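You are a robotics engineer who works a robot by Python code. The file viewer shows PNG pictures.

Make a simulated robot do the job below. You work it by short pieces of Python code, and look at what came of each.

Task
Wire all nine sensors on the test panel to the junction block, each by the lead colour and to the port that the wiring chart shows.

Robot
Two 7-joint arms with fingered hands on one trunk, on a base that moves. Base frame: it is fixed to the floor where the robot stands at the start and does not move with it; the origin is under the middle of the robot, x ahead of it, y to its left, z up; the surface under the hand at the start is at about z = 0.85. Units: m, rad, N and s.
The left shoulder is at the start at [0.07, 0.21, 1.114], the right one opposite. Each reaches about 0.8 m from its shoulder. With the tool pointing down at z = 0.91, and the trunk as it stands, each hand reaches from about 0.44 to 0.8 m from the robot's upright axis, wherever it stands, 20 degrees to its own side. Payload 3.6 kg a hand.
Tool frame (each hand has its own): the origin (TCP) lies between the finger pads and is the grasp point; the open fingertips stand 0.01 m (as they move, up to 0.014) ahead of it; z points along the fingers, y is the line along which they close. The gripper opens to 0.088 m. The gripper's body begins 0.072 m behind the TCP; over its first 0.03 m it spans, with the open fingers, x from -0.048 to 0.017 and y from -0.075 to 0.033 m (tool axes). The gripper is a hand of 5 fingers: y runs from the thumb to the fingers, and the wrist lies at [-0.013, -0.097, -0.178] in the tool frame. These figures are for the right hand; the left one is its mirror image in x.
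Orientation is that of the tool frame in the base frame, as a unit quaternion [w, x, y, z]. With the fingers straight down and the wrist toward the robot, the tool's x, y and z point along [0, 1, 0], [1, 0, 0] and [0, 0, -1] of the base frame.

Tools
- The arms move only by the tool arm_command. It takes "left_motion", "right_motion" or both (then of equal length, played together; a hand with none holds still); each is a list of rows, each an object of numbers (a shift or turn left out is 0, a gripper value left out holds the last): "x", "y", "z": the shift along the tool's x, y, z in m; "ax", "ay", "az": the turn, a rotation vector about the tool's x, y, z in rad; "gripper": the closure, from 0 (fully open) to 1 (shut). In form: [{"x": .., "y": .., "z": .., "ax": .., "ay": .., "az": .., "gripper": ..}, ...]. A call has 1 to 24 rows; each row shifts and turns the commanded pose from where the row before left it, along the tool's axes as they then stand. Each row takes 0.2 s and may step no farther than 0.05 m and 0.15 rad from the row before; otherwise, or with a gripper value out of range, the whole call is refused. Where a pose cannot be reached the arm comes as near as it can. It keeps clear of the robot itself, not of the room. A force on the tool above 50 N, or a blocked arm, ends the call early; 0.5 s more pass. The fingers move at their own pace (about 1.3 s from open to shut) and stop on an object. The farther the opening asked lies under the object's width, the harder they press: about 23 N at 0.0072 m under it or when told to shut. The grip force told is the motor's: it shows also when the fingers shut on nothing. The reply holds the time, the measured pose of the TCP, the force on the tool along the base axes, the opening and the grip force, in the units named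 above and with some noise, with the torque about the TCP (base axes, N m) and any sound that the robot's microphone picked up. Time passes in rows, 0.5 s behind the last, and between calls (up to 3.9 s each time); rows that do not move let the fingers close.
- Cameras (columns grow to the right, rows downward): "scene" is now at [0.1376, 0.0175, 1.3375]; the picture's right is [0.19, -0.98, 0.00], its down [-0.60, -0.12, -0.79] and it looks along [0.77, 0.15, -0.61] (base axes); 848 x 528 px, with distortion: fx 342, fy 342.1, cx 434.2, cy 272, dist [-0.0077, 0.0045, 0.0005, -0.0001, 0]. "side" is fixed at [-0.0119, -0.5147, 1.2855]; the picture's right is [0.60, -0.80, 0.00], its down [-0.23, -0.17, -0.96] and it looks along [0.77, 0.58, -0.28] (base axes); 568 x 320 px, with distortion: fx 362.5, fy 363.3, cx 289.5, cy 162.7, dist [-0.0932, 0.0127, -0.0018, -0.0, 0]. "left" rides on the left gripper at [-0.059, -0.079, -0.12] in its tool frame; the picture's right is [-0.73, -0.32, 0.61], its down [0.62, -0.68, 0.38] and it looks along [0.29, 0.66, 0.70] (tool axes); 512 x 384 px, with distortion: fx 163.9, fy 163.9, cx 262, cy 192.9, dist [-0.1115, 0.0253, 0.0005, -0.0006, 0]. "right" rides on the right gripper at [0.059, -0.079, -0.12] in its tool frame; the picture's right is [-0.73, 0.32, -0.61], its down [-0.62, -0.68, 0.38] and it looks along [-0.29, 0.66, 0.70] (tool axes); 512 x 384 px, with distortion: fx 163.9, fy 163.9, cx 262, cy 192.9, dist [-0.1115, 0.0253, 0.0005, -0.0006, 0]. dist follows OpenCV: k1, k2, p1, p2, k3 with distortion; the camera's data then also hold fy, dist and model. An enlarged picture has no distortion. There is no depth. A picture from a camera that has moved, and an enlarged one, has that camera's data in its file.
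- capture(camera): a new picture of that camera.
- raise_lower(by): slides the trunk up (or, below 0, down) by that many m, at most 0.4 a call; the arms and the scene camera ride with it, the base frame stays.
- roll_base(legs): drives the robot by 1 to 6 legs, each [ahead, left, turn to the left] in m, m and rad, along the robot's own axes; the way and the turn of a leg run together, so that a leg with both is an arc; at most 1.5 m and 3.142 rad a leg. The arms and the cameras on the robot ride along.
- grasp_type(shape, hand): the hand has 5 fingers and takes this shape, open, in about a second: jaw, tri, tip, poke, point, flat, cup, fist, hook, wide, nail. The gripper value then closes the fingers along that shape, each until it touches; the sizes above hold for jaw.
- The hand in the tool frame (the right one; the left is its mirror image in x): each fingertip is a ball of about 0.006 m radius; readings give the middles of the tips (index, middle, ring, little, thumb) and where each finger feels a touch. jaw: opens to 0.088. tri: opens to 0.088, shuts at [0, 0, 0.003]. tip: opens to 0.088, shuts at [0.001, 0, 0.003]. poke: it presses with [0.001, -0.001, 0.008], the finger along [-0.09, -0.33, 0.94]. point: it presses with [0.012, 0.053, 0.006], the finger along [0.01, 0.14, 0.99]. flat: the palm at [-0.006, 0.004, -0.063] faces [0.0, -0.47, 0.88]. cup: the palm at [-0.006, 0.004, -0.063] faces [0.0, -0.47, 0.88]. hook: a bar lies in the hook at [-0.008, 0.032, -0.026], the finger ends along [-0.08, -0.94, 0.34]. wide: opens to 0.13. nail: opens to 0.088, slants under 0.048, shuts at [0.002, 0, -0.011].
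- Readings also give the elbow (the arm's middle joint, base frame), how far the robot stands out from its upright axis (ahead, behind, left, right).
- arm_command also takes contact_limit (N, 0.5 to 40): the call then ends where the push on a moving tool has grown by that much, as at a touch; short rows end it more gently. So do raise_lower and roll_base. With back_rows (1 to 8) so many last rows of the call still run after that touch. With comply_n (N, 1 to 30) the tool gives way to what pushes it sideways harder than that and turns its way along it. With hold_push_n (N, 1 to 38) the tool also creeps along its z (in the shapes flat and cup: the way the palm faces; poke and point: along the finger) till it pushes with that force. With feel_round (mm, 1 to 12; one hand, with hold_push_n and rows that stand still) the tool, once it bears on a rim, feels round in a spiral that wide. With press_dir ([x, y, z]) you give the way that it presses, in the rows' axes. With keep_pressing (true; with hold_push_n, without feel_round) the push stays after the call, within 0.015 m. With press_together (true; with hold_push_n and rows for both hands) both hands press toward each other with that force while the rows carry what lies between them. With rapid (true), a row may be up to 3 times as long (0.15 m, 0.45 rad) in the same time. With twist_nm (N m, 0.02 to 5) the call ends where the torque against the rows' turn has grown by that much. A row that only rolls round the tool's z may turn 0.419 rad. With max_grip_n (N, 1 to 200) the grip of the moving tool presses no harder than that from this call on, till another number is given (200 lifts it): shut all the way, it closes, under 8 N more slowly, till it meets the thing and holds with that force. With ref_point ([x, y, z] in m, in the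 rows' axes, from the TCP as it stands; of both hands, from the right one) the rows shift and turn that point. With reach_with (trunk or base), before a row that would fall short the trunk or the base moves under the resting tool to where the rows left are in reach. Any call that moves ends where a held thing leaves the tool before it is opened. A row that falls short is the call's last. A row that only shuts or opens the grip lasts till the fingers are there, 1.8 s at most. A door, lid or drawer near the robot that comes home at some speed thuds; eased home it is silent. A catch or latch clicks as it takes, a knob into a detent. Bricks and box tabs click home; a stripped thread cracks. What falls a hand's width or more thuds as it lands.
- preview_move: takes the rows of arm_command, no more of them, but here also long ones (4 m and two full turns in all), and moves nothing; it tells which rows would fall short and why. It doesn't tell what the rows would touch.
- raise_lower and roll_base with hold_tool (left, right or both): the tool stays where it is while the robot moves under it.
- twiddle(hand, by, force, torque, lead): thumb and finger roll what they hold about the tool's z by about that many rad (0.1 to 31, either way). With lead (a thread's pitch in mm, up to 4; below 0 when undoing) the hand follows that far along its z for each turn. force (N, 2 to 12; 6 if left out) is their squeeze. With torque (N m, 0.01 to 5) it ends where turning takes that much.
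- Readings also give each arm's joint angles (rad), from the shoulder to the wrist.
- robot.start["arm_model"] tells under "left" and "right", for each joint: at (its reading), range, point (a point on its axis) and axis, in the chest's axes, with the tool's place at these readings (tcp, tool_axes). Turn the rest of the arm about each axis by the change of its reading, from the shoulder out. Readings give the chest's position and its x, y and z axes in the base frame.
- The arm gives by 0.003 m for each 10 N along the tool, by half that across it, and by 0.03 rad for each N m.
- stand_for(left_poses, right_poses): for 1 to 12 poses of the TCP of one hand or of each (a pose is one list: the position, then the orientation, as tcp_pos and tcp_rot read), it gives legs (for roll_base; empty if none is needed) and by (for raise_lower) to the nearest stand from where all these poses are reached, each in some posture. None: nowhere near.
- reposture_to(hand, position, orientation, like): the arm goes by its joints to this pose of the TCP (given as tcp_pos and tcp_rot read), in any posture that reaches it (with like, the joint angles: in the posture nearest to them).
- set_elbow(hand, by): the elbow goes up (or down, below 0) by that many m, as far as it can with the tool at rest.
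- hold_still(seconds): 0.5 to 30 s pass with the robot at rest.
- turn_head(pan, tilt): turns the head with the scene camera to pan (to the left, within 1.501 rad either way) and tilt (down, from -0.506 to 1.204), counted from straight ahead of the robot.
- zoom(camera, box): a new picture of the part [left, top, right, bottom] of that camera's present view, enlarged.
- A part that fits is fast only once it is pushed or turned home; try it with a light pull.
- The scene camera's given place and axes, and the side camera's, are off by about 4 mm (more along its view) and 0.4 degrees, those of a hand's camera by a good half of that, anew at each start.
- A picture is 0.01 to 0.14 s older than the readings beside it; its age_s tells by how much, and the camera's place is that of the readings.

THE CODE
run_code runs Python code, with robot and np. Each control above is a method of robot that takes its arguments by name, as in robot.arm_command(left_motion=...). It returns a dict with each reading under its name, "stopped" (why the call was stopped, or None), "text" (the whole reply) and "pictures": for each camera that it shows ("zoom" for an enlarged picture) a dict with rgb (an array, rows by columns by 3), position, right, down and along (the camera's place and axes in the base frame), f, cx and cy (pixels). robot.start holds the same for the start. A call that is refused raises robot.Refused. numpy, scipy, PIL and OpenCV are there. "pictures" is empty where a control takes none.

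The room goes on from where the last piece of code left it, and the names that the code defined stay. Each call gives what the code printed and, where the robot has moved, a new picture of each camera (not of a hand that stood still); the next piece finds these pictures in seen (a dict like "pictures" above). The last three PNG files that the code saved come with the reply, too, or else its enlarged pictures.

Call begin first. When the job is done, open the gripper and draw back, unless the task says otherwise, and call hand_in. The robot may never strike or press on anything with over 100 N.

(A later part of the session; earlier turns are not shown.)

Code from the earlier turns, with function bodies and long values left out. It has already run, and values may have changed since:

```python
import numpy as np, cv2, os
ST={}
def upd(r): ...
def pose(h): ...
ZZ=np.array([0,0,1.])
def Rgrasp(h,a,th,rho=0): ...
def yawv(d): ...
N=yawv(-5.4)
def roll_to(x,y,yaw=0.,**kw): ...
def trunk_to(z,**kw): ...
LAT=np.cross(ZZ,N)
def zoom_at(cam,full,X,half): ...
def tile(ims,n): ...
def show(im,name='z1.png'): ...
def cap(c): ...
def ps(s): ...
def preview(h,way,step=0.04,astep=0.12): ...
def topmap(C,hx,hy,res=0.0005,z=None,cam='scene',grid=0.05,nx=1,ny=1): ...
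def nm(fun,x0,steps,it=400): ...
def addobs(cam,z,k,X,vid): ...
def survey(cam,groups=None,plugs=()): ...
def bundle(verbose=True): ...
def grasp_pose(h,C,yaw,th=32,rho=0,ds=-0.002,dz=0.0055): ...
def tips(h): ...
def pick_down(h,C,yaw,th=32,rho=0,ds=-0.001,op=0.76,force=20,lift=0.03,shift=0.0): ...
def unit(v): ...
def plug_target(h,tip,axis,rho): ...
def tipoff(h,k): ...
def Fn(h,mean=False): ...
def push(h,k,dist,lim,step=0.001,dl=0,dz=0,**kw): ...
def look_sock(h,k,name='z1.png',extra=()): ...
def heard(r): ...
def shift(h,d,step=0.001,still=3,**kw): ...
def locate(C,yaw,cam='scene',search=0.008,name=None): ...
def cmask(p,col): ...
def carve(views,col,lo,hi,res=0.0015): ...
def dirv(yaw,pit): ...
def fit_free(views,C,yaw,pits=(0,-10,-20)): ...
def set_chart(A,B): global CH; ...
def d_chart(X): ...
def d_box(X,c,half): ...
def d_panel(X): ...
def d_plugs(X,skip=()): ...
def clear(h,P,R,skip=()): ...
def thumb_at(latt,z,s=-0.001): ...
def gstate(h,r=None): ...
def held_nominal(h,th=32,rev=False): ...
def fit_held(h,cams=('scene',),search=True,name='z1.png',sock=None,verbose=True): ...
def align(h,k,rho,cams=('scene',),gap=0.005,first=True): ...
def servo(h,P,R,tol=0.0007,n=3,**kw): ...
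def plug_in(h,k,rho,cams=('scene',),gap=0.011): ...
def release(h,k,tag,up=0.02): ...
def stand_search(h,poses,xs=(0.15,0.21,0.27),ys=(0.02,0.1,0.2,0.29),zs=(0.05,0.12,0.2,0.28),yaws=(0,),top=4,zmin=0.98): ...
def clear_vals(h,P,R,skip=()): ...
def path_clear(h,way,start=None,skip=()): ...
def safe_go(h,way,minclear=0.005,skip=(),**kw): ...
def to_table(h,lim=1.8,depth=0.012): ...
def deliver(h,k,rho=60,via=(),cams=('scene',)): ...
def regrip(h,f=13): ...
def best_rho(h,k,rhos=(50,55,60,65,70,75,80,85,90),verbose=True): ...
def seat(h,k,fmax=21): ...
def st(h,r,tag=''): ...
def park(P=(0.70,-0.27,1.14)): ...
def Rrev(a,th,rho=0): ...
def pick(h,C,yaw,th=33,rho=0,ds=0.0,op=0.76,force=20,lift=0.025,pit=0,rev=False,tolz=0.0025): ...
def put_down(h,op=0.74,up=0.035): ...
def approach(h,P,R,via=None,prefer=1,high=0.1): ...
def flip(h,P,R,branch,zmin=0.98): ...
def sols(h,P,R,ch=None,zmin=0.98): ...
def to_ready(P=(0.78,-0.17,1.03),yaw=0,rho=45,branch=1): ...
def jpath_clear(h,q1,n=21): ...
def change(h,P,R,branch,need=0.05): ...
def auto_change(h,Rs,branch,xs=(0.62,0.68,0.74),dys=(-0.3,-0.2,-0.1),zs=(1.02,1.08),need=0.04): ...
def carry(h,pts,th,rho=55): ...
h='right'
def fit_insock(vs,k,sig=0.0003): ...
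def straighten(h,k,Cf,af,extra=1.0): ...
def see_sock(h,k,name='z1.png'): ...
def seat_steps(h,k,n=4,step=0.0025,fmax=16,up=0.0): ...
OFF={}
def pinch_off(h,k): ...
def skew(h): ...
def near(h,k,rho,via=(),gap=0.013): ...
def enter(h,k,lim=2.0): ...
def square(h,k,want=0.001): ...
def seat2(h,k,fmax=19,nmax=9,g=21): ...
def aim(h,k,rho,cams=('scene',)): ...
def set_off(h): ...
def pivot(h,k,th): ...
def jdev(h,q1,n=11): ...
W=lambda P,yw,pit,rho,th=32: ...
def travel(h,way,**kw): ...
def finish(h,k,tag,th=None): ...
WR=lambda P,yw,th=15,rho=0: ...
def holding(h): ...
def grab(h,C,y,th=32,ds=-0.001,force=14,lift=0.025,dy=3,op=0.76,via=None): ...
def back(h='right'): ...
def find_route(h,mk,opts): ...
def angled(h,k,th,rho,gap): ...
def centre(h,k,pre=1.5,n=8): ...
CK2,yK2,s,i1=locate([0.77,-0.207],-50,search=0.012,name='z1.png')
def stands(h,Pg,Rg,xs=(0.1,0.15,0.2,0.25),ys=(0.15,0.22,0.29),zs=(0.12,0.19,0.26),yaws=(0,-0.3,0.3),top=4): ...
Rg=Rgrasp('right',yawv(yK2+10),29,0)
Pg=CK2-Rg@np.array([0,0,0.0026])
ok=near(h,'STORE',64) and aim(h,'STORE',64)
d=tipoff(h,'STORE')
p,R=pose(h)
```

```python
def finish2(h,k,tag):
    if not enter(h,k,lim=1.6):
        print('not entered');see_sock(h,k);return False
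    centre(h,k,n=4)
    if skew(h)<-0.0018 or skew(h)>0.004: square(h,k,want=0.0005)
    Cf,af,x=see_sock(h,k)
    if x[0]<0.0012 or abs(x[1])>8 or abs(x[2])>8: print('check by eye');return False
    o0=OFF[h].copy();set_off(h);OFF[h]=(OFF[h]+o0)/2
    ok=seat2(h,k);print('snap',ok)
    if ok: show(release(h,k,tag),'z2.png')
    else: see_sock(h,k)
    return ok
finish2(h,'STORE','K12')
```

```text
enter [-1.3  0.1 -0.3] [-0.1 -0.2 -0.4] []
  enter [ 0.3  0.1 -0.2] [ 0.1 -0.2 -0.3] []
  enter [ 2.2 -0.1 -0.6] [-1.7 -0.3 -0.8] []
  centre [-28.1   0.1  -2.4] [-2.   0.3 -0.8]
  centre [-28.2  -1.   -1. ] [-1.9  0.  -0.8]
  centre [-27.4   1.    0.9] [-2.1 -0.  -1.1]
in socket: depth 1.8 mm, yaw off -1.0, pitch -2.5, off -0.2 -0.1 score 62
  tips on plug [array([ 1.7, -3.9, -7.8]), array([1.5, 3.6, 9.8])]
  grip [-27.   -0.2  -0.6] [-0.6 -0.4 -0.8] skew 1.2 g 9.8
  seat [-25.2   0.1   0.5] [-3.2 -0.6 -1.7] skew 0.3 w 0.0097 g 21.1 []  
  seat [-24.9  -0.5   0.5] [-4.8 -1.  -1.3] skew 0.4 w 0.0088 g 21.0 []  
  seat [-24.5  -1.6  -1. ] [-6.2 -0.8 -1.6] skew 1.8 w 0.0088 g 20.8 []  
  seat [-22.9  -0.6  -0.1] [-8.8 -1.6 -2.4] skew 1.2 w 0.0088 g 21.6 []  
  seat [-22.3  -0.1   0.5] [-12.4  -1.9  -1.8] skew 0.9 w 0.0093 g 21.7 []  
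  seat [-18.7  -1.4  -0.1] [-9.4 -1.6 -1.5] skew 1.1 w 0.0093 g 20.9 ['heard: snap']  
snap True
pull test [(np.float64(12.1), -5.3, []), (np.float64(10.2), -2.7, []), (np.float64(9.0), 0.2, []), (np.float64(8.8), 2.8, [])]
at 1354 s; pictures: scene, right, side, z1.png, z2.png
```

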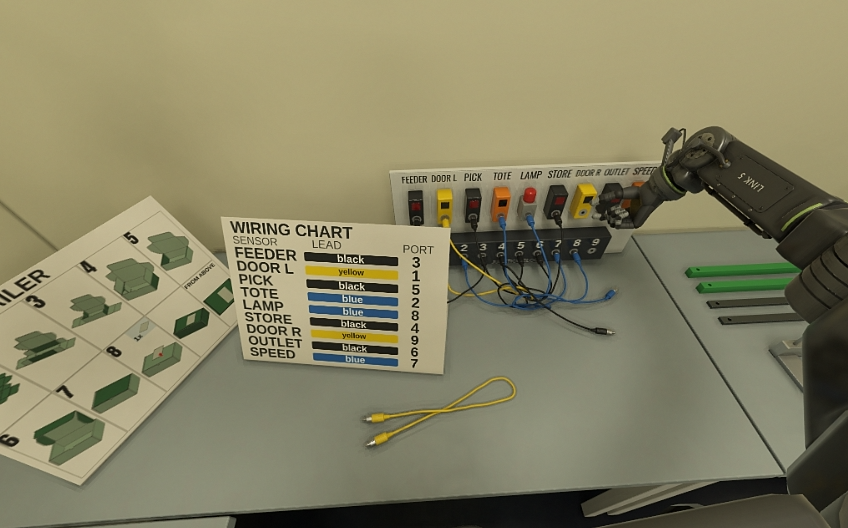

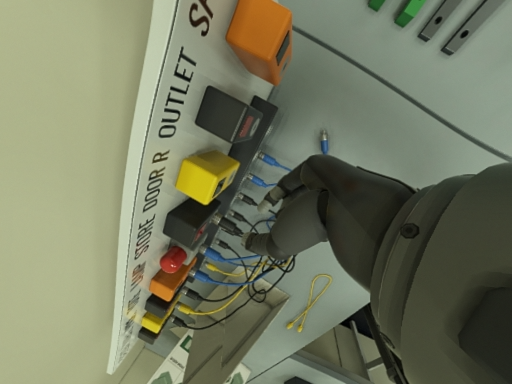

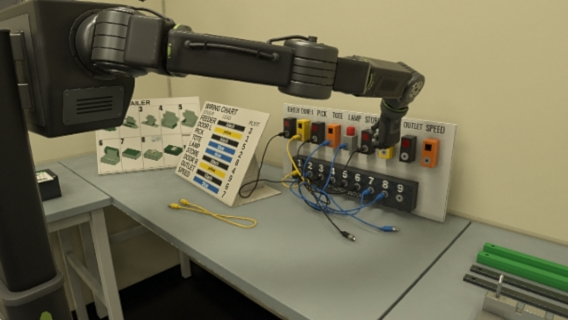

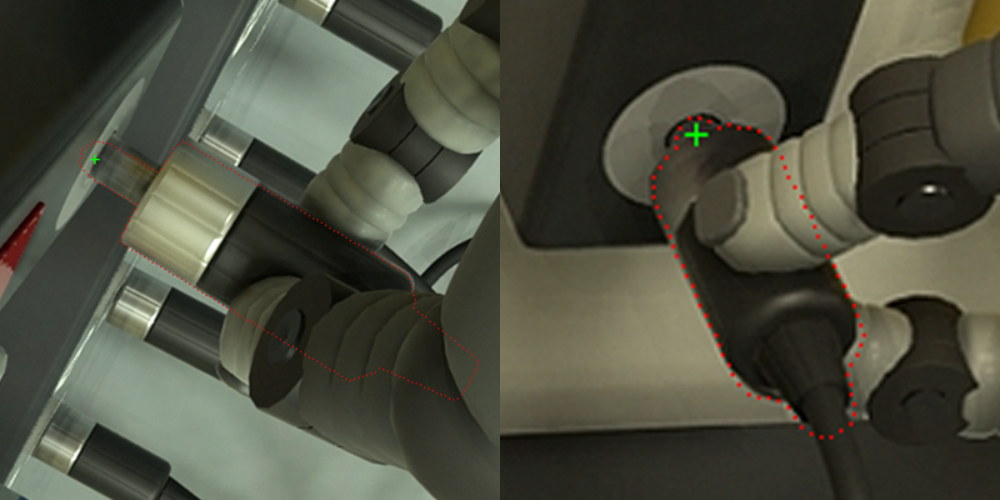

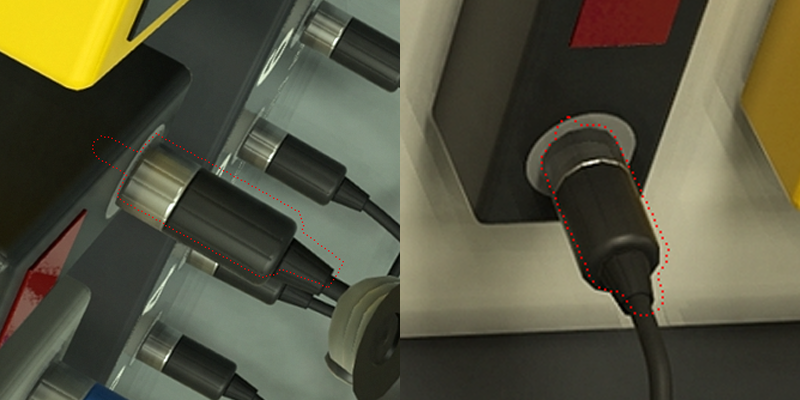

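```python
back();roll_to(0.12,0.28,0.0);trunk_to(1.34)
CY,yY,s,i1=locate([0.605,0.355],88,search=0.012);CY2,yY2,s,i2=locate([0.568,0.35],105,search=0.012);show(tile([i1,i2],2),'z1.png')
Rg=Rgrasp('right',yawv(yY+3),33,0);Pg=CY-Rg@np.array([0,0,0.0026]);print(clear(h,Pg,Rg),ps(sols(h,Pg,Rg)))
stands(h,Pg,Rg,xs=(0.0,0.06,0.12),ys=(0.2,0.28),zs=(0.19,0.26),yaws=(0,0.2),top=3)
print(ST['right_joint angles'])
```

```text
base [0.1182 0.2806 0.008 ] chest [0.1205, 0.2807, 1.306] None
chest [0.1208, 0.2807, 1.34] None
plug scene [0.6035 0.3497] yaw 87.7 score 38
plug scene [0.5667 0.3457] yaw 105.2 score 37
chart 0.055(9) panel 0.327(9) plugs 0.286(6) table 0.005(10) [ 0.8  0.3 -1.6  1.4  0.  -0.6  1.9] m0.74 psi70 | none
   - ((0.0, 0.28, 0.19, 0.2), '[ 1.   0.5 -1.6  1.2  0.4 -0.5  1.8] m0.86 psi85')
   - ((0.12, 0.28, 0.26, 0.2), '[ 0.4  0.5 -1.2  1.4 -0.1 -0.6  1.7] m0.83 psi55')
   - ((0.06, 0.28, 0.26, 0.2), '[ 0.8  0.4 -1.6  1.2 -0.  -0.5  2.1] m0.83 psi80')
   + ((0.0, 0.28, 0.19, 0), '[ 0.9  0.1 -1.5  0.9 -2.5  0.4 -1.7] m0.34 psi75')
   + ((0.0, 0.2, 0.19, 0), '[ 1.  -0.2 -1.6  0.6 -2.4  0.3 -1.8] m0.25 psi75')
   + ((0.0, 0.28, 0.26, 0.2), '[ 0.5  0.2 -0.7  0.9 -2.7  0.4 -2.3] m0.21 psi35')
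[1.234, 1.595, -1.203, 1.4, -1.101, 1.365, -1.468]
at 1360 s; pictures: scene, right, left, side, z1.png
```

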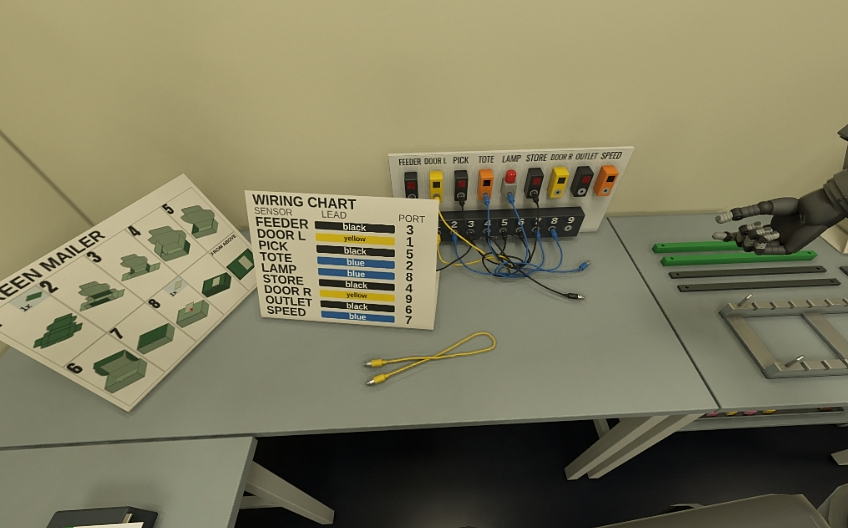

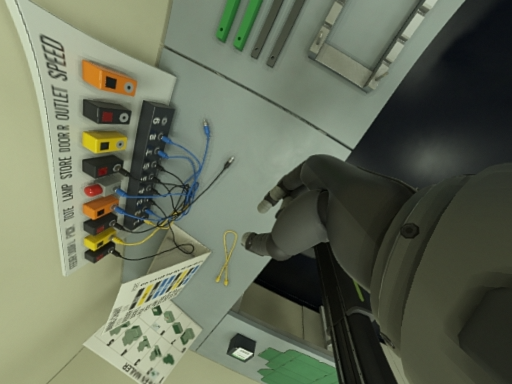

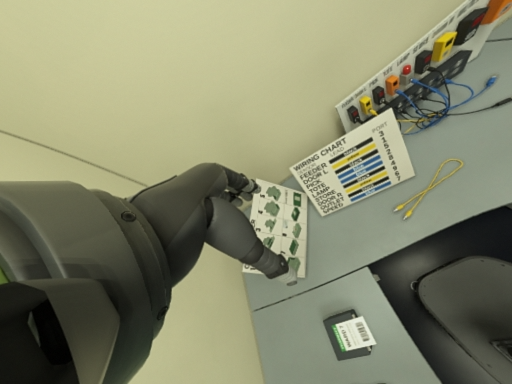

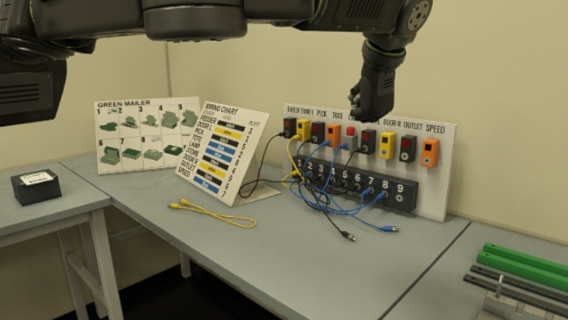

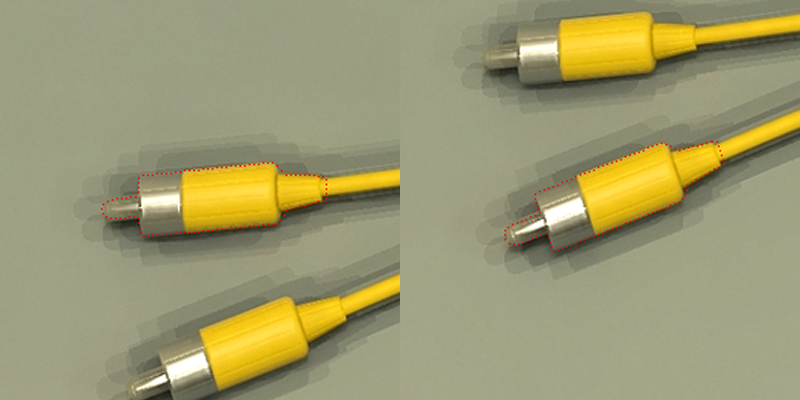

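```python
ok=auto_change(h,[Rgrasp(h,yawv(70),30,10),Rgrasp(h,yawv(50),30,20)],0,xs=(0.56,0.60),dys=(-0.25,-0.15),zs=(1.06,1.12));print(ok)
ok=ok and grab(h,CY,yY,th=33,via=[W((0.58,0.30,1.0),88,0,0,33),(Pg+ZZ*0.07,Rg)]);print(ok,ST['right_joint angles'])
if ok:
    mk=lambda r1,r2,p:[W((0.61,0.33,0.96),85,10+p,r1,33),W((0.63,0.25,1.05),70,20+p,r2,33),W((0.66,0.12,1.10),40,25,35,33),W((0.70,0.0,1.10),5,28,60,33),W((0.72,-0.12,1.09),-15,25,65,33)]
    route=find_route(h,mk,[(0,10,0),(0,0,0),(0,0,-10),(10,20,0),(-10,-10,0)])
```

```text
change to [0.6    0.0306 1.06  ] [ 0.4  1.2 -0.7  2.1  0.9 -0.9  1.4] m0.42 psi80 clear [0.228 0.222 0.207 0.202 0.327]
  q [0.408, 1.215, -0.642, 2.098, 0.906, -0.944, 1.379]
True
down: tips z [0.8573 0.8583] mid-plug mm (along,lat,z) [1.  0.3 0.8] F [-1.4, 0.8, -0.2] touch None
w 0.0115 g 6.4 F [0.9, 0.4, 0.7] tips [[0.0017, 0.0091, 0.003], [-0.0076, -0.0018, -0.0473], [-0.0002, -0.0123, 0.0015]] touch [[0.001, 0.0071, 0.0023], None, [-0.0013, -0.0071, 0.0028]]
True [0.424, 0.29, -1.045, 1.517, 0.143, -0.721, 1.319]
(0, 10, 0) OK [0.069 0.194 0.164 0.035]
at 1374 s; pictures: scene, right, side
```

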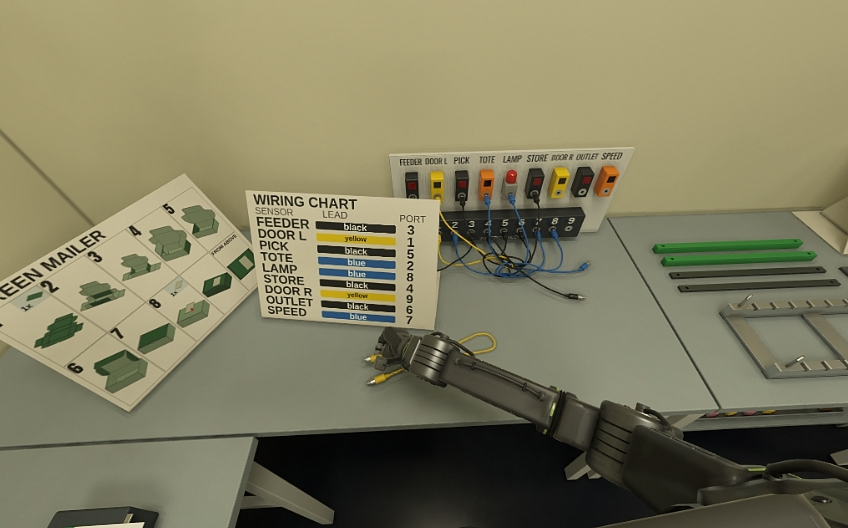

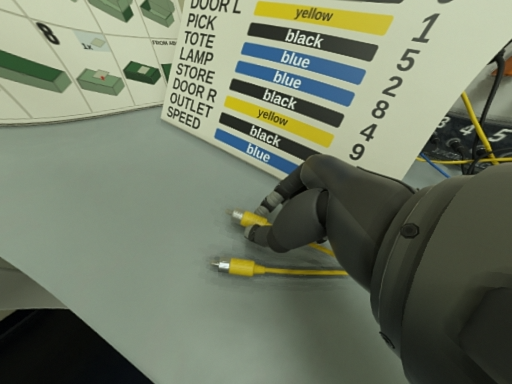

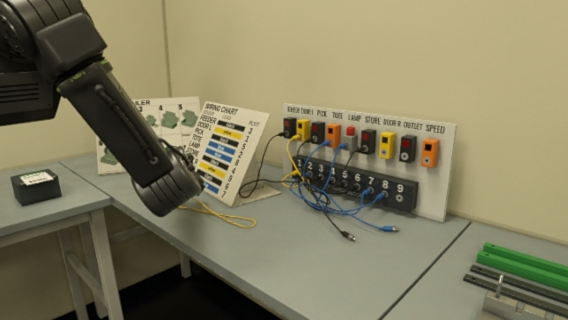

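```python
mk=lambda r1,r2,p:[W((0.615,0.335,0.97),85,20+p,r1,33),W((0.65,0.26,1.08),70,30+p,r2,33),W((0.69,0.15,1.15),40,40,40,33),W((0.72,0.02,1.16),5,40,62,33),W((0.74,-0.12,1.12),-15,30,65,33)]
route=find_route(h,mk,[(0,15,0),(0,0,0),(10,30,0),(0,0,-10),(-10,-10,0)])
ok=route is not None and travel(h,route[:3]);print(ok,ST['right_joint angles'])
```

```text
(0, 15, 0) OK [0.069 0.178 0.161 0.036]
 [0.615 0.336 0.97 ] F [-0.5, 0.1, -0.4] w 0.0085 g 6.3  []
 [0.649 0.26  1.08 ] F [0.0, 0.4, 0.0] w 0.0082 g 6.5  []
 [0.689 0.149 1.15 ] F [0.4, -0.6, 0.2] w 0.0082 g 5.8  []
True [0.414, 0.763, -0.456, 1.929, 0.972, -0.735, 1.841]
at 1380 s; pictures: scene, right, side
```

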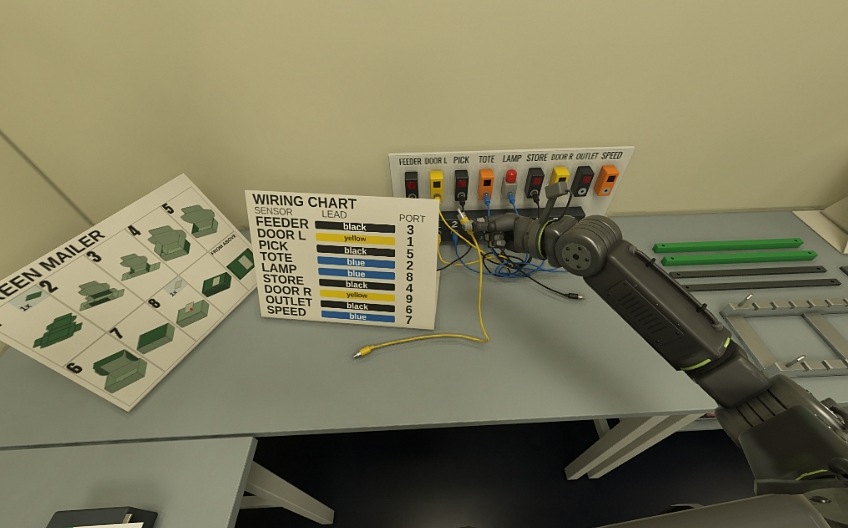

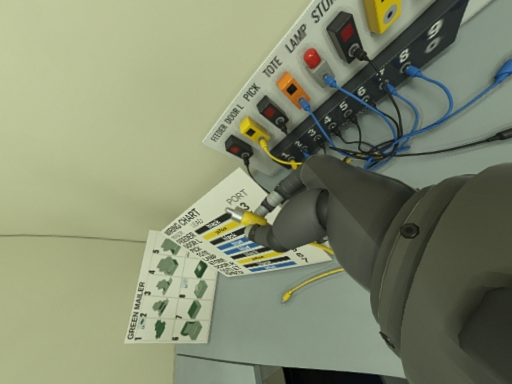

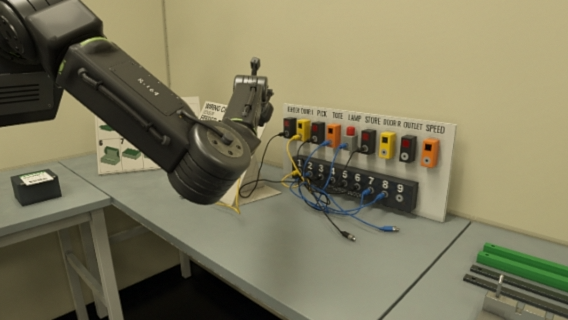

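```python
ok=travel(h,route[3:]+[W((0.76,-0.19,1.10),-22,28,65,33)]);print(ok,ST['right_joint angles'])
if ok:
    r=roll_to(0.25,0.24,0.0,hold_tool='right');r=trunk_to(1.31,hold_tool='right');st(h,r)
    ok=travel(h,[W((0.82,-0.16,1.08),-15,22,65,33),W((0.852,-0.138,1.045),-8,10,65,33)])
print(ok,ST['right_joint angles'])
if ok: o=fit_held(h,('scene',),sock='DOORR')
```

```text
[0.721 0.019 1.16 ] F [-0.6, -0.1, -1.5] w 0.0082 g 6.5  []
 [ 0.738 -0.118  1.119] F [0.8, 0.0, -0.1] w 0.0081 g 5.9  []
 [ 0.76  -0.191  1.1  ] F [-0.2, 0.6, 0.6] w 0.0122 g 6.4  []
True [0.346, 0.871, -0.096, 1.358, 1.044, -0.7, 2.145]
base [ 0.2507  0.2386 -0.009 ] chest [0.2515, 0.2388, 1.3396] None
chest [0.251, 0.24, 1.3126] None
 [ 0.76  -0.192  1.102] F [-0.2, -0.2, 0.7] w 0.0118 g 6.6  []
 [ 0.82  -0.159  1.08 ] F [-0.1, 0.5, 0.0] w 0.0098 g 6.0  []
 [ 0.853 -0.137  1.045] F [0.3, 0.3, -0.1] w 0.0116 g 6.4  []
True [0.38, 0.901, -0.22, 1.506, 1.185, -1.038, 2.171]
held c [0.0011 0.0004 0.0019] tilt 25.2 side 0.3 scores [43.4, 36.5] w 0.0100 g 6.2 F [-0.3  0.1 -0.3]
   tip-socket mm: along -35.8 lat -6.4 z 26.4; axis lat -9.4 up 13.0 deg; socket seen right(0.5,0.1) scene(-0.1,-0.2)
at 1395 s; pictures: scene, right, left, side, z1.png
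```

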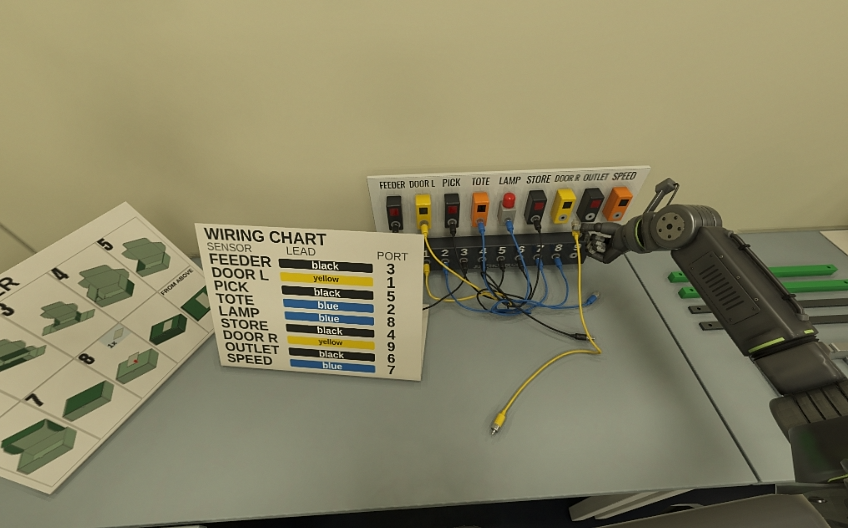

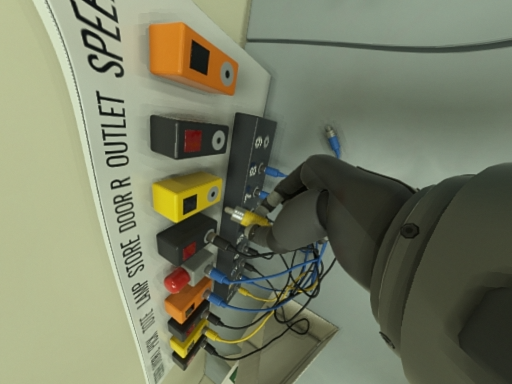

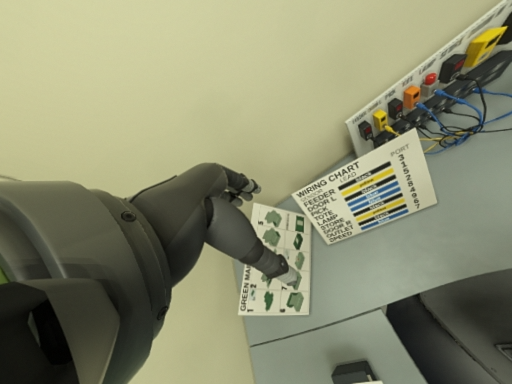

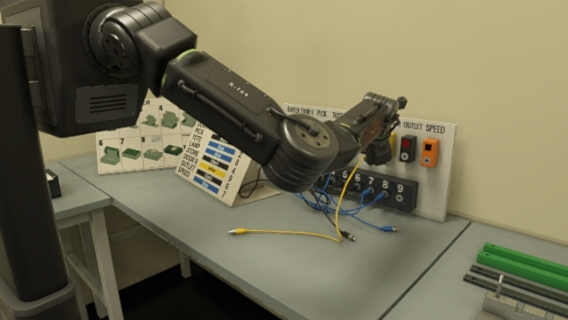

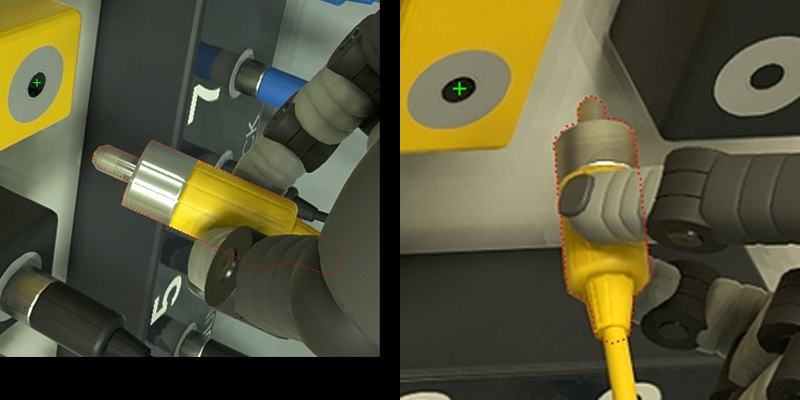

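```python
r=upd(robot.set_elbow(hand='right',by=0.08));print(ST['right_joint angles'],holding(h))
ok=near(h,'DOORR',64) and aim(h,'DOORR',64) and finish2(h,'DOORR','yA');print(ok)
```

```text
[0.712, 1.182, -0.874, 1.511, 1.461, -0.71, 2.286] True
held c [0.002  0.0001 0.0041] tilt 23.1 side -0.8 scores [36.2, 20.4] w 0.0107 g 6.6 F [-0.4 -0.4 -0.3]
   tip-socket mm: along -11.2 lat 0.6 z 0.9; axis lat -1.5 up 1.9 deg; socket seen right(-1.7,3.9) scene(-0.1,-0.0)
   chart 0.336(7) panel 0.020(8) plugs 0.072(10) table 0.146(9)
held c [ 0.0019 -0.0008  0.0028] tilt 23.4 side -2.4 scores [39.8, 20.4] w 0.0115 g 6.4 F [-0.1 -0.3 -0.1]
   tip-socket mm: along -6.8 lat -0.7 z 1.7; axis lat 0.6 up 1.4 deg; socket seen right(-0.1,2.0) scene(-0.1,-0.2)
  pinch at s=-1.1 off [-0.   0.3  0.1] skew -0.3
  enter [ 0.2 -0.   0.9] [0.6 0.6 0.1] []
  enter [ 2.5 -0.7  1.5] [-0.9  0.3 -0. ] []
  enter [ 1.8 -0.9  1.3] [-0.9  0.   0.6] []
  enter [ 6.5 -0.  -1.3] [-2.5 -0.5 -0.9] []
  centre [-25.8  -0.1   1.2] [-0.8  0.2  0.5]
in socket: depth 3.6 mm, yaw off 0.1, pitch 1.6, off -0.3 -0.5 score 63
  tips on plug [array([ 1.4, -4.2, -7.2]), array([ 1.9,  4.5, 11.5])]
  grip [-25.8  -0.3  -0.9] [-0.5  0.4  0.8] skew -0.2 g 9.9
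  seat [-26.3  -0.6   0.4] [-4.   0.2  0.2] skew 1.0 w 0.0084 g 21.7 []  
  seat [-24.2  -1.5  -1.7] [-5.8 -0.   0.5] skew 1.0 w 0.0082 g 21.8 []  
  seat [-24.1   0.1  -1.8] [-8.9 -0.9 -0.7] skew 1.0 w 0.0076 g 21.6 []  
  seat [-22.4  -0.2   0. ] [-11.1  -0.7  -1.1] skew 1.0 w 0.0076 g 21.0 []  
  seat [-18.7   0.9  -1.1] [-8.7 -0.7 -0.2] skew 1.0 w 0.0076 g 21.6 ['heard: snap']  
snap True
pull test [(np.float64(9.4), -4.4, []), (np.float64(8.5), -0.6, []), (np.float64(8.3), 0.8, []), (np.float64(8.3), 3.7, [])]
True
at 1426 s; pictures: scene, right, side, z1.png, z2.png
```

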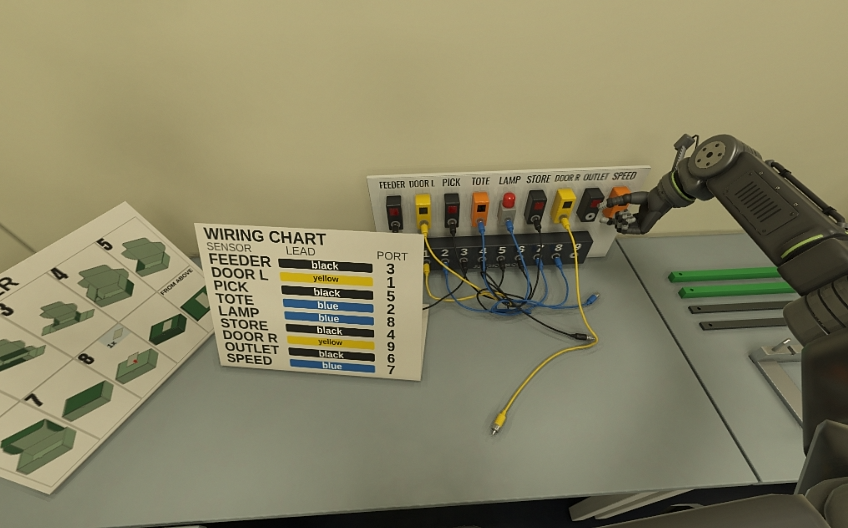

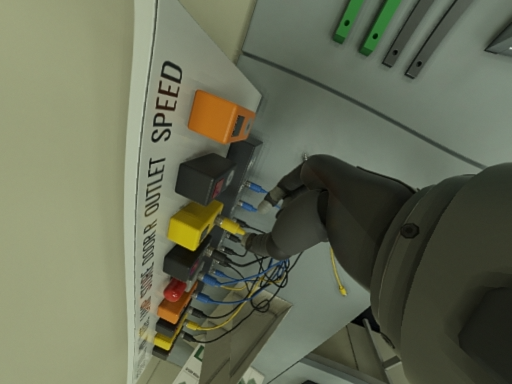

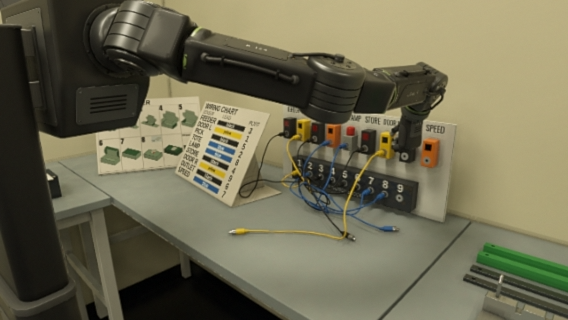

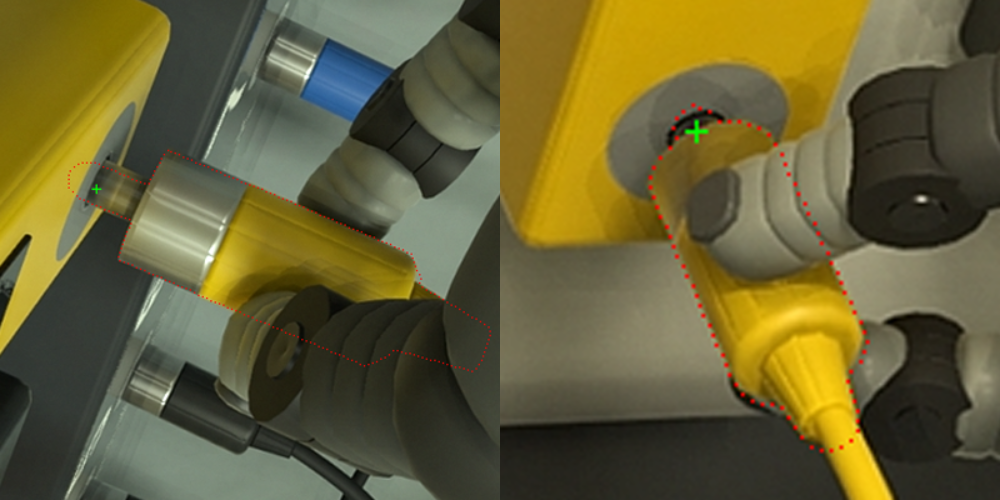

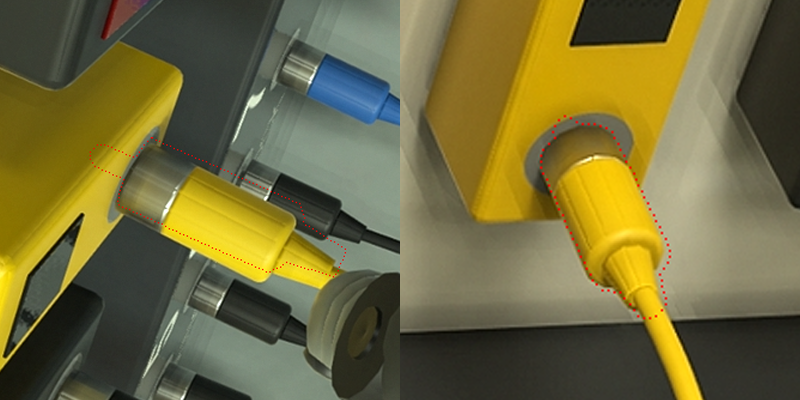

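```python
back()
im=topmap([0.71,-0.09],0.20,0.22,res=0.0005,nx=2,ny=2);show(im,'z1.png')
z=zoom_at('side',cap('side'),np.array([0.76,-0.15,0.92]),0.12);show(np.clip(z['rgb']*1.5,0,255).astype(np.uint8),'z3.png')
```

```text
at 1428 s; pictures: scene, right, side, z1.png, z3.png
```

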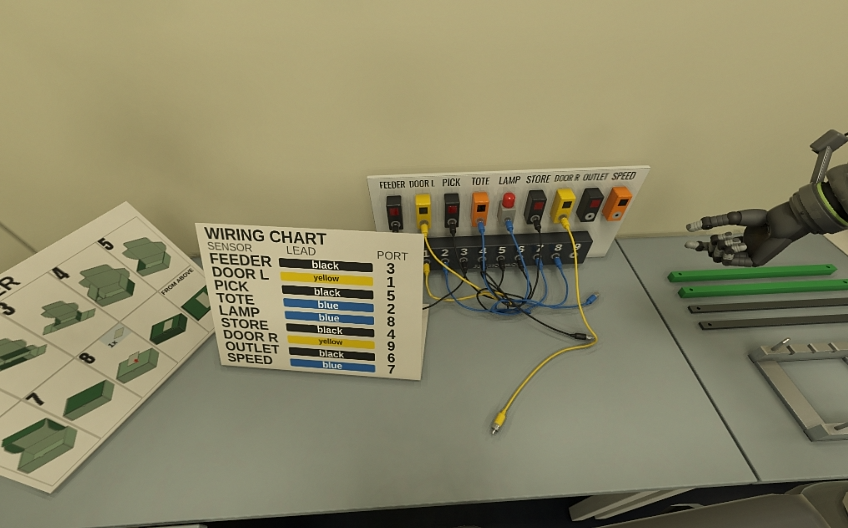

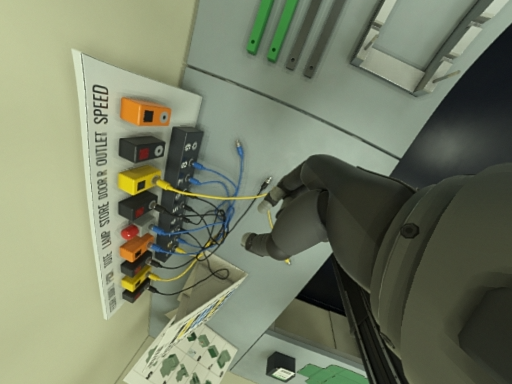

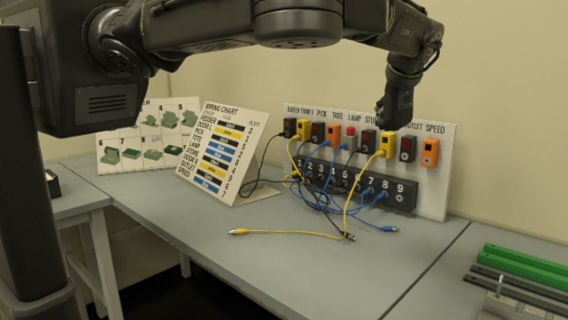

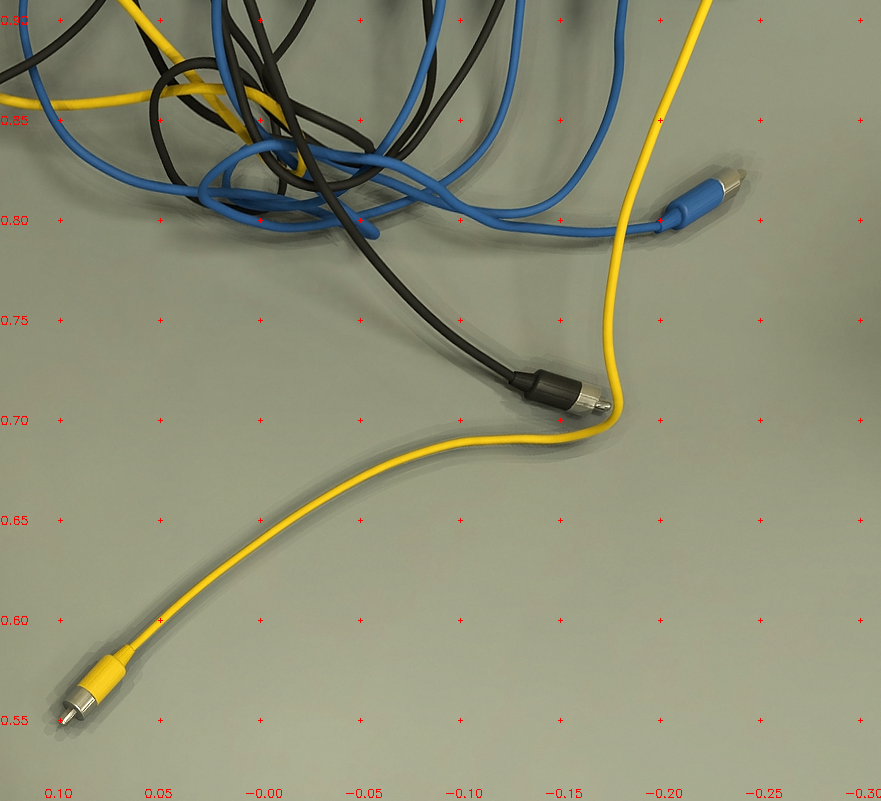

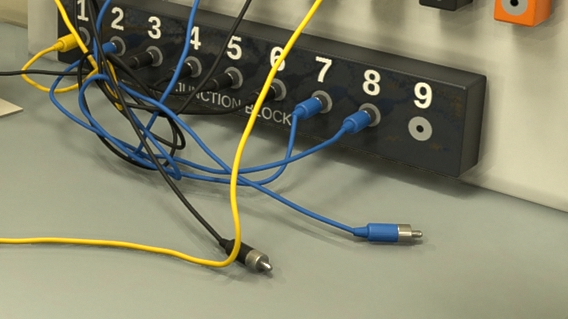

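```python
CB,yB_,s,i3=locate([0.809,-0.217],-57,search=0.012,name='z1.png')
Rg=Rrev(yawv(yB_),18,0);Pg=CB-Rg@np.array([0,0,0.0026]);print(clear(h,Pg,Rg))
roll_to(0.265,0.06,0.0);trunk_to(1.28)
turn=[WR((0.815,-0.26,0.878),-62,18),WR((0.822,-0.305,0.878),-60,18),WR((0.83,-0.305,0.878),-20,18),WR((0.832,-0.29,0.867),22,18)]
for w in [(Pg,Rg)]+turn: print(ps(sols(h,*w)),'|',clear(h,*w))
way=[W((0.72,-0.30,1.10),50,0,10,10),W((0.76,-0.27,1.02),100,0,0,-10),(Pg+ZZ*0.07,Rg),(Pg+ZZ*0.032,Rg)]
print(preview(h,way)[:300])
```

```text
plug scene [ 0.806  -0.2143] yaw -58.1 score 30
chart 0.360(0) panel 0.060(10) plugs 0.040(8) table 0.025(8)
base [0.2641 0.0604 0.005 ] chest [0.2672, 0.058, 1.3107] None
chest [0.2682, 0.0607, 1.2827] None
[ 1.   1.  -1.7  1.7  0.5 -0.6  0.6] m0.81 psi100 | [ 0.8  1.  -1.4  1.7 -2.6  0.7 -2.7] m0.22 psi90 | chart 0.360(0) panel 0.060(10) plugs 0.040(8) table 0.025(8)
[ 1.   1.1 -1.6  1.6  0.6 -0.6  0.5] m0.83 psi100 | [ 0.9  1.1 -1.4  1.6 -2.5  0.6 -2.7] m0.30 psi95 | chart 0.395(0) panel 0.054(9) plugs 0.070(8) table 0.044(8)
[ 1.   1.1 -1.5  1.5  0.8 -0.5  0.2] m0.94 psi100 | [ 1.3  1.1 -2.   1.5 -2.5  0.3 -2.6] m0.40 psi115 | chart 0.443(0) panel 0.067(8) plugs 0.110(8) table 0.044(8)
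[ 0.9  1.  -1.3  1.2  2.1 -0.7 -1.6] m0.72 psi95 | [ 1.2  1.  -1.8  1.2 -0.7  0.6  1.4] m0.81 psi110 | chart 0.470(8) panel 0.066(10) plugs 0.108(8) table 0.044(8)
[ 1.2  0.6 -2.   0.3  2.8 -1.4 -2.6] m0.03 psi125 | [ 1.2  0.5 -2.4  0.3  0.   1.4  0.5] m0.04 psi145 | chart 0.460(9) panel 0.056(10) plugs 0.094(10) table 0.033(8)
every row is in reach
right fingertips at the last pose, as now bent (base frame): [[0.822, -0.205, 0.89], [0.801, -0.21, 0.933], [0.804, -0.221, 0.944], [0.807, -0.229, 0.952], [0.79, -0.224, 0.891]]
at 1431 s; pictures: scene, right, left, side, z1.png
```

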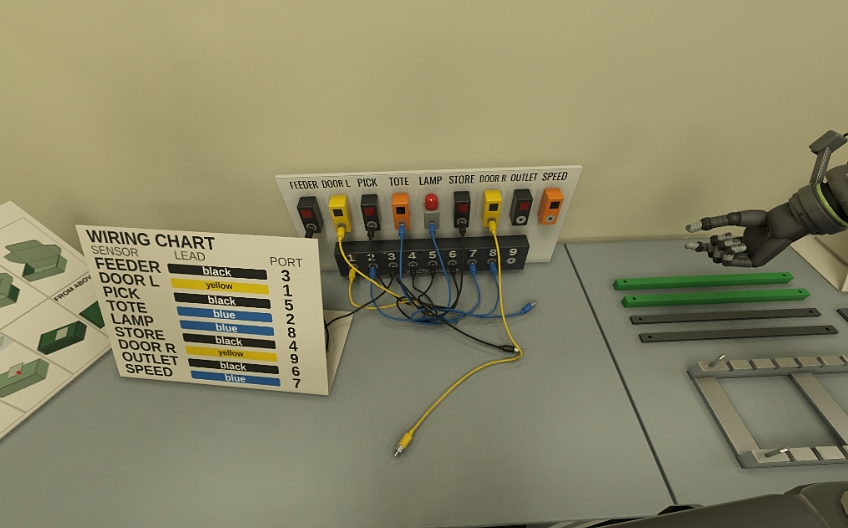

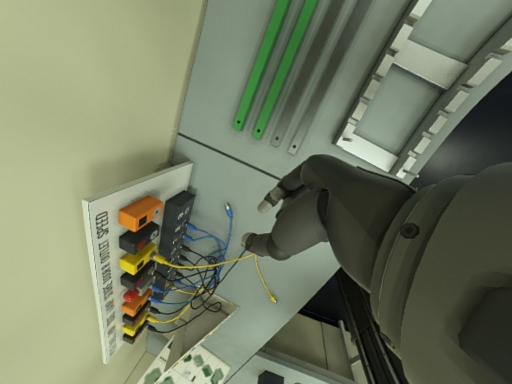

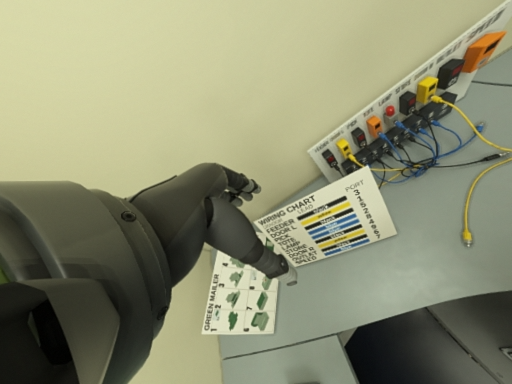

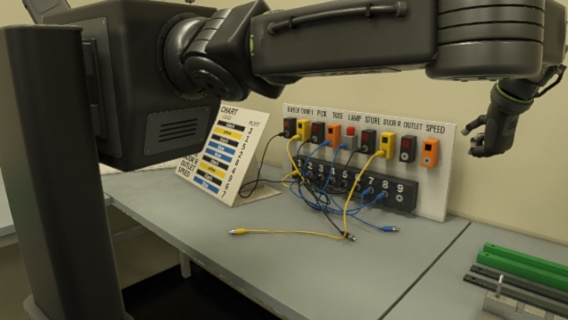

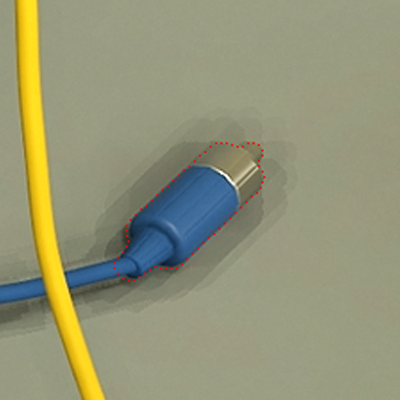

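```python
Rg=Rrev(yawv(yB_),26,0);Pg=CB-Rg@np.array([0,0,0.0026])
turn=[WR((0.808,-0.26,0.876),-65,26),WR((0.808,-0.305,0.876),-65,26),WR((0.812,-0.305,0.876),-20,26),WR((0.812,-0.288,0.867),22,26)]
for w in [(Pg,Rg)]+turn: print(ps(sols(h,*w)),'|',clear(h,*w))
way=[W((0.72,-0.30,1.10),50,0,10,10),W((0.76,-0.27,1.02),100,0,0,-15),(Pg+ZZ*0.07,Rg),(Pg+ZZ*0.032,Rg)]
r=safe_go(h,way,grip=0.76,quiet=True)
ok=r and r['ok'] and 'fall short' not in preview(h,[(Pg,Rg)]+turn);print(ok)
ok=ok and pick(h,CB,yB_,th=26,force=14,lift=0.015,rev=True) and travel(h,turn);print(ok,ST['right_joint angles'])
```

```text
[ 1.1  0.9 -1.8  1.7  0.2 -0.7  0.9] m0.70 psi105 | [ 0.4  0.8 -0.9  1.7 -2.8  0.8 -2.9] m0.02 psi70 | chart 0.351(0) panel 0.064(10) plugs 0.041(9) table 0.023(8)
[ 1.1  1.  -1.8  1.7  0.3 -0.7  0.9] m0.68 psi105 | [ 0.5  0.9 -0.9  1.7 -2.8  0.9 -2.8] m0.05 psi75 | chart 0.379(0) panel 0.061(9) plugs 0.071(8) table 0.040(8)
[ 1.1  1.1 -1.7  1.6  0.3 -0.6  0.7] m0.79 psi105 | [ 0.5  1.1 -1.   1.6 -2.7  0.7 -2.8] m0.13 psi85 | chart 0.423(0) panel 0.078(8) plugs 0.112(8) table 0.040(8)
[ 0.7  1.1 -1.2  1.4  1.9 -0.5 -1.6] m0.90 psi95 | [ 1.   1.1 -1.5  1.4 -1.   0.4  1.4] m1.00 psi105 | chart 0.467(8) panel 0.081(10) plugs 0.114(9) table 0.040(8)
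[ 1.1  0.9 -1.7  0.8  2.6 -1.1 -2.6] m0.29 psi110 | [ 1.3  0.8 -2.2  0.8 -0.2  1.1  0.4] m0.34 psi130 | chart 0.457(9) panel 0.080(10) plugs 0.103(10) table 0.031(8)
True
down: tips z [0.858  0.8583] mid-plug mm (along,lat,z) [-0.4  0.6  1.2] F [-1.5, 0.0, 2.7] touch [None, None, None, None, [0.0014, -0.0203, 0.0097]]
w 0.0106 g 7.6 F [0.7, 0.4, 1.9] tips [[0.0015, 0.0114, 0.0021], [-0.0076, -0.0026, -0.0459], [-0.0017, -0.0104, 0.0017]] touch [[0.0005, 0.009, 0.0045], None, [-0.0001, -0.0059, 0.0017]]
 [ 0.808 -0.261  0.876] F [-0.8, 0.2, 0.6] w 0.0113 g 6.0  []
 [ 0.809 -0.303  0.876] F [0.3, 0.7, -0.9] w 0.0114 g 5.8  []
 [ 0.812 -0.307  0.876] F [0.3, 0.4, -0.1] w 0.0101 g 6.4  []
 [ 0.812 -0.287  0.867] F [0.4, 0.6, -0.3] w 0.0106 g 6.7  []
True [0.949, 0.867, -1.319, 0.841, 2.272, -1.19, -2.499]
at 1453 s; pictures: scene, right, side
```

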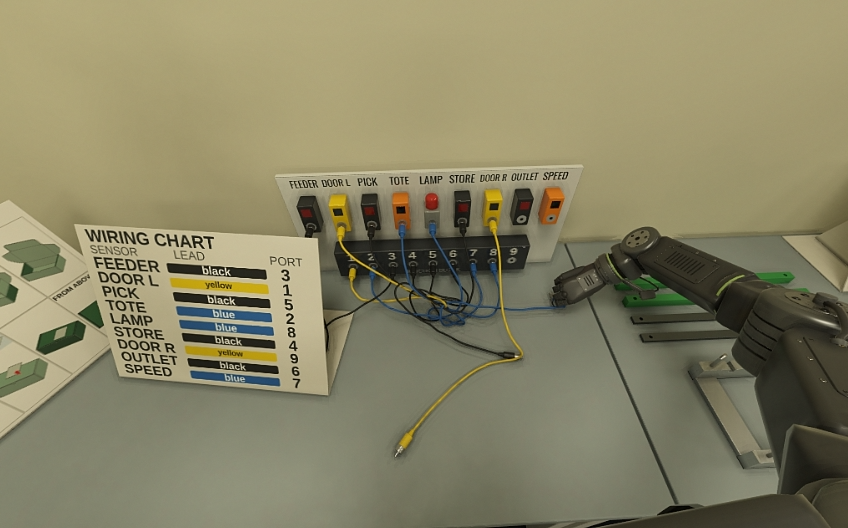

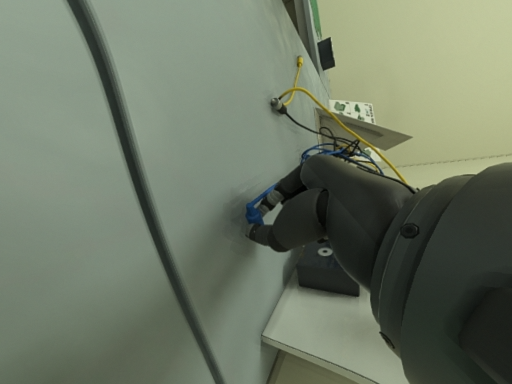

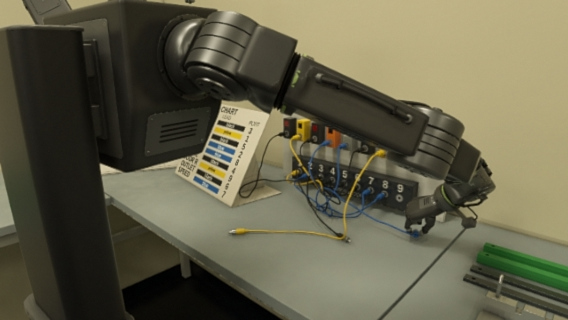

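```python
Cw=put_down(h,op=0.76,up=0.05);print(Cw)
r=safe_go(h,[WR((0.78,-0.29,1.0),-10,15),W((0.72,-0.27,1.08),135,0,0,10)],quiet=True)
if r and r['ok']:
    trunk_to(1.31);roll_to(0.13,0.12,0.0)
    CY2,yY2,s,i2=locate([0.572,0.078],140,search=0.012,name='z2.png')
    Rg=Rgrasp('right',yawv(yY2+3),35,0);Pg=CY2-Rg@np.array([0,0,0.0026]);print(clear(h,Pg,Rg),ps(sols(h,Pg,Rg)),ST['right_joint angles'])
    im=topmap([0.76,-0.18],0.14,0.18,res=0.0005);show(im,'z1.png')
```

```text
put: tips z [0.8576 0.8588] touch
t=1458.7 stopped=stopped in row 5 (right hand): the held thing left the tool; the commanded pose is now the measured one
 right pos [ 0.8117 -0.2876  0.911 ] F [0.5, 0.5, 0.8] T [-0.01, -0.03, -0.01] w 0.0220 g 0.2 q [ 0.99  0.96 -1.29  1.    2.23 -1.2  -2.38] elb [ 0.51 -0.38  1.18]
 EX: right joints allow a turn about the tool's z of: [2.094, -1.222] | stopped in row 5 (right hand): the held thing left the tool; the commanded pose is now the measured one
  err 0.0006 m 0.000 rad
[ 0.8119 -0.2868  0.857 ]
chest [0.2681, 0.0602, 1.3075] None
base [0.1348 0.1219 0.001 ] chest [0.135, 0.1188, 1.3077] None
plug scene [0.5698 0.0796] yaw 137.7 score 40
chart 0.133(8) panel 0.284(3) plugs 0.235(3) table 0.004(10) [ 0.9  0.6 -1.5  1.4  2.  -0.6 -0.5] m0.79 psi85 | [ 1.1  0.6 -1.9  1.4 -0.6  0.5  2.4] m0.61 psi105 [1.295, 1.466, -1.356, 1.848, 1.963, -1.0, -0.476]
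at 1465 s; pictures: scene, right, left, side, z2.png, z1.png
```

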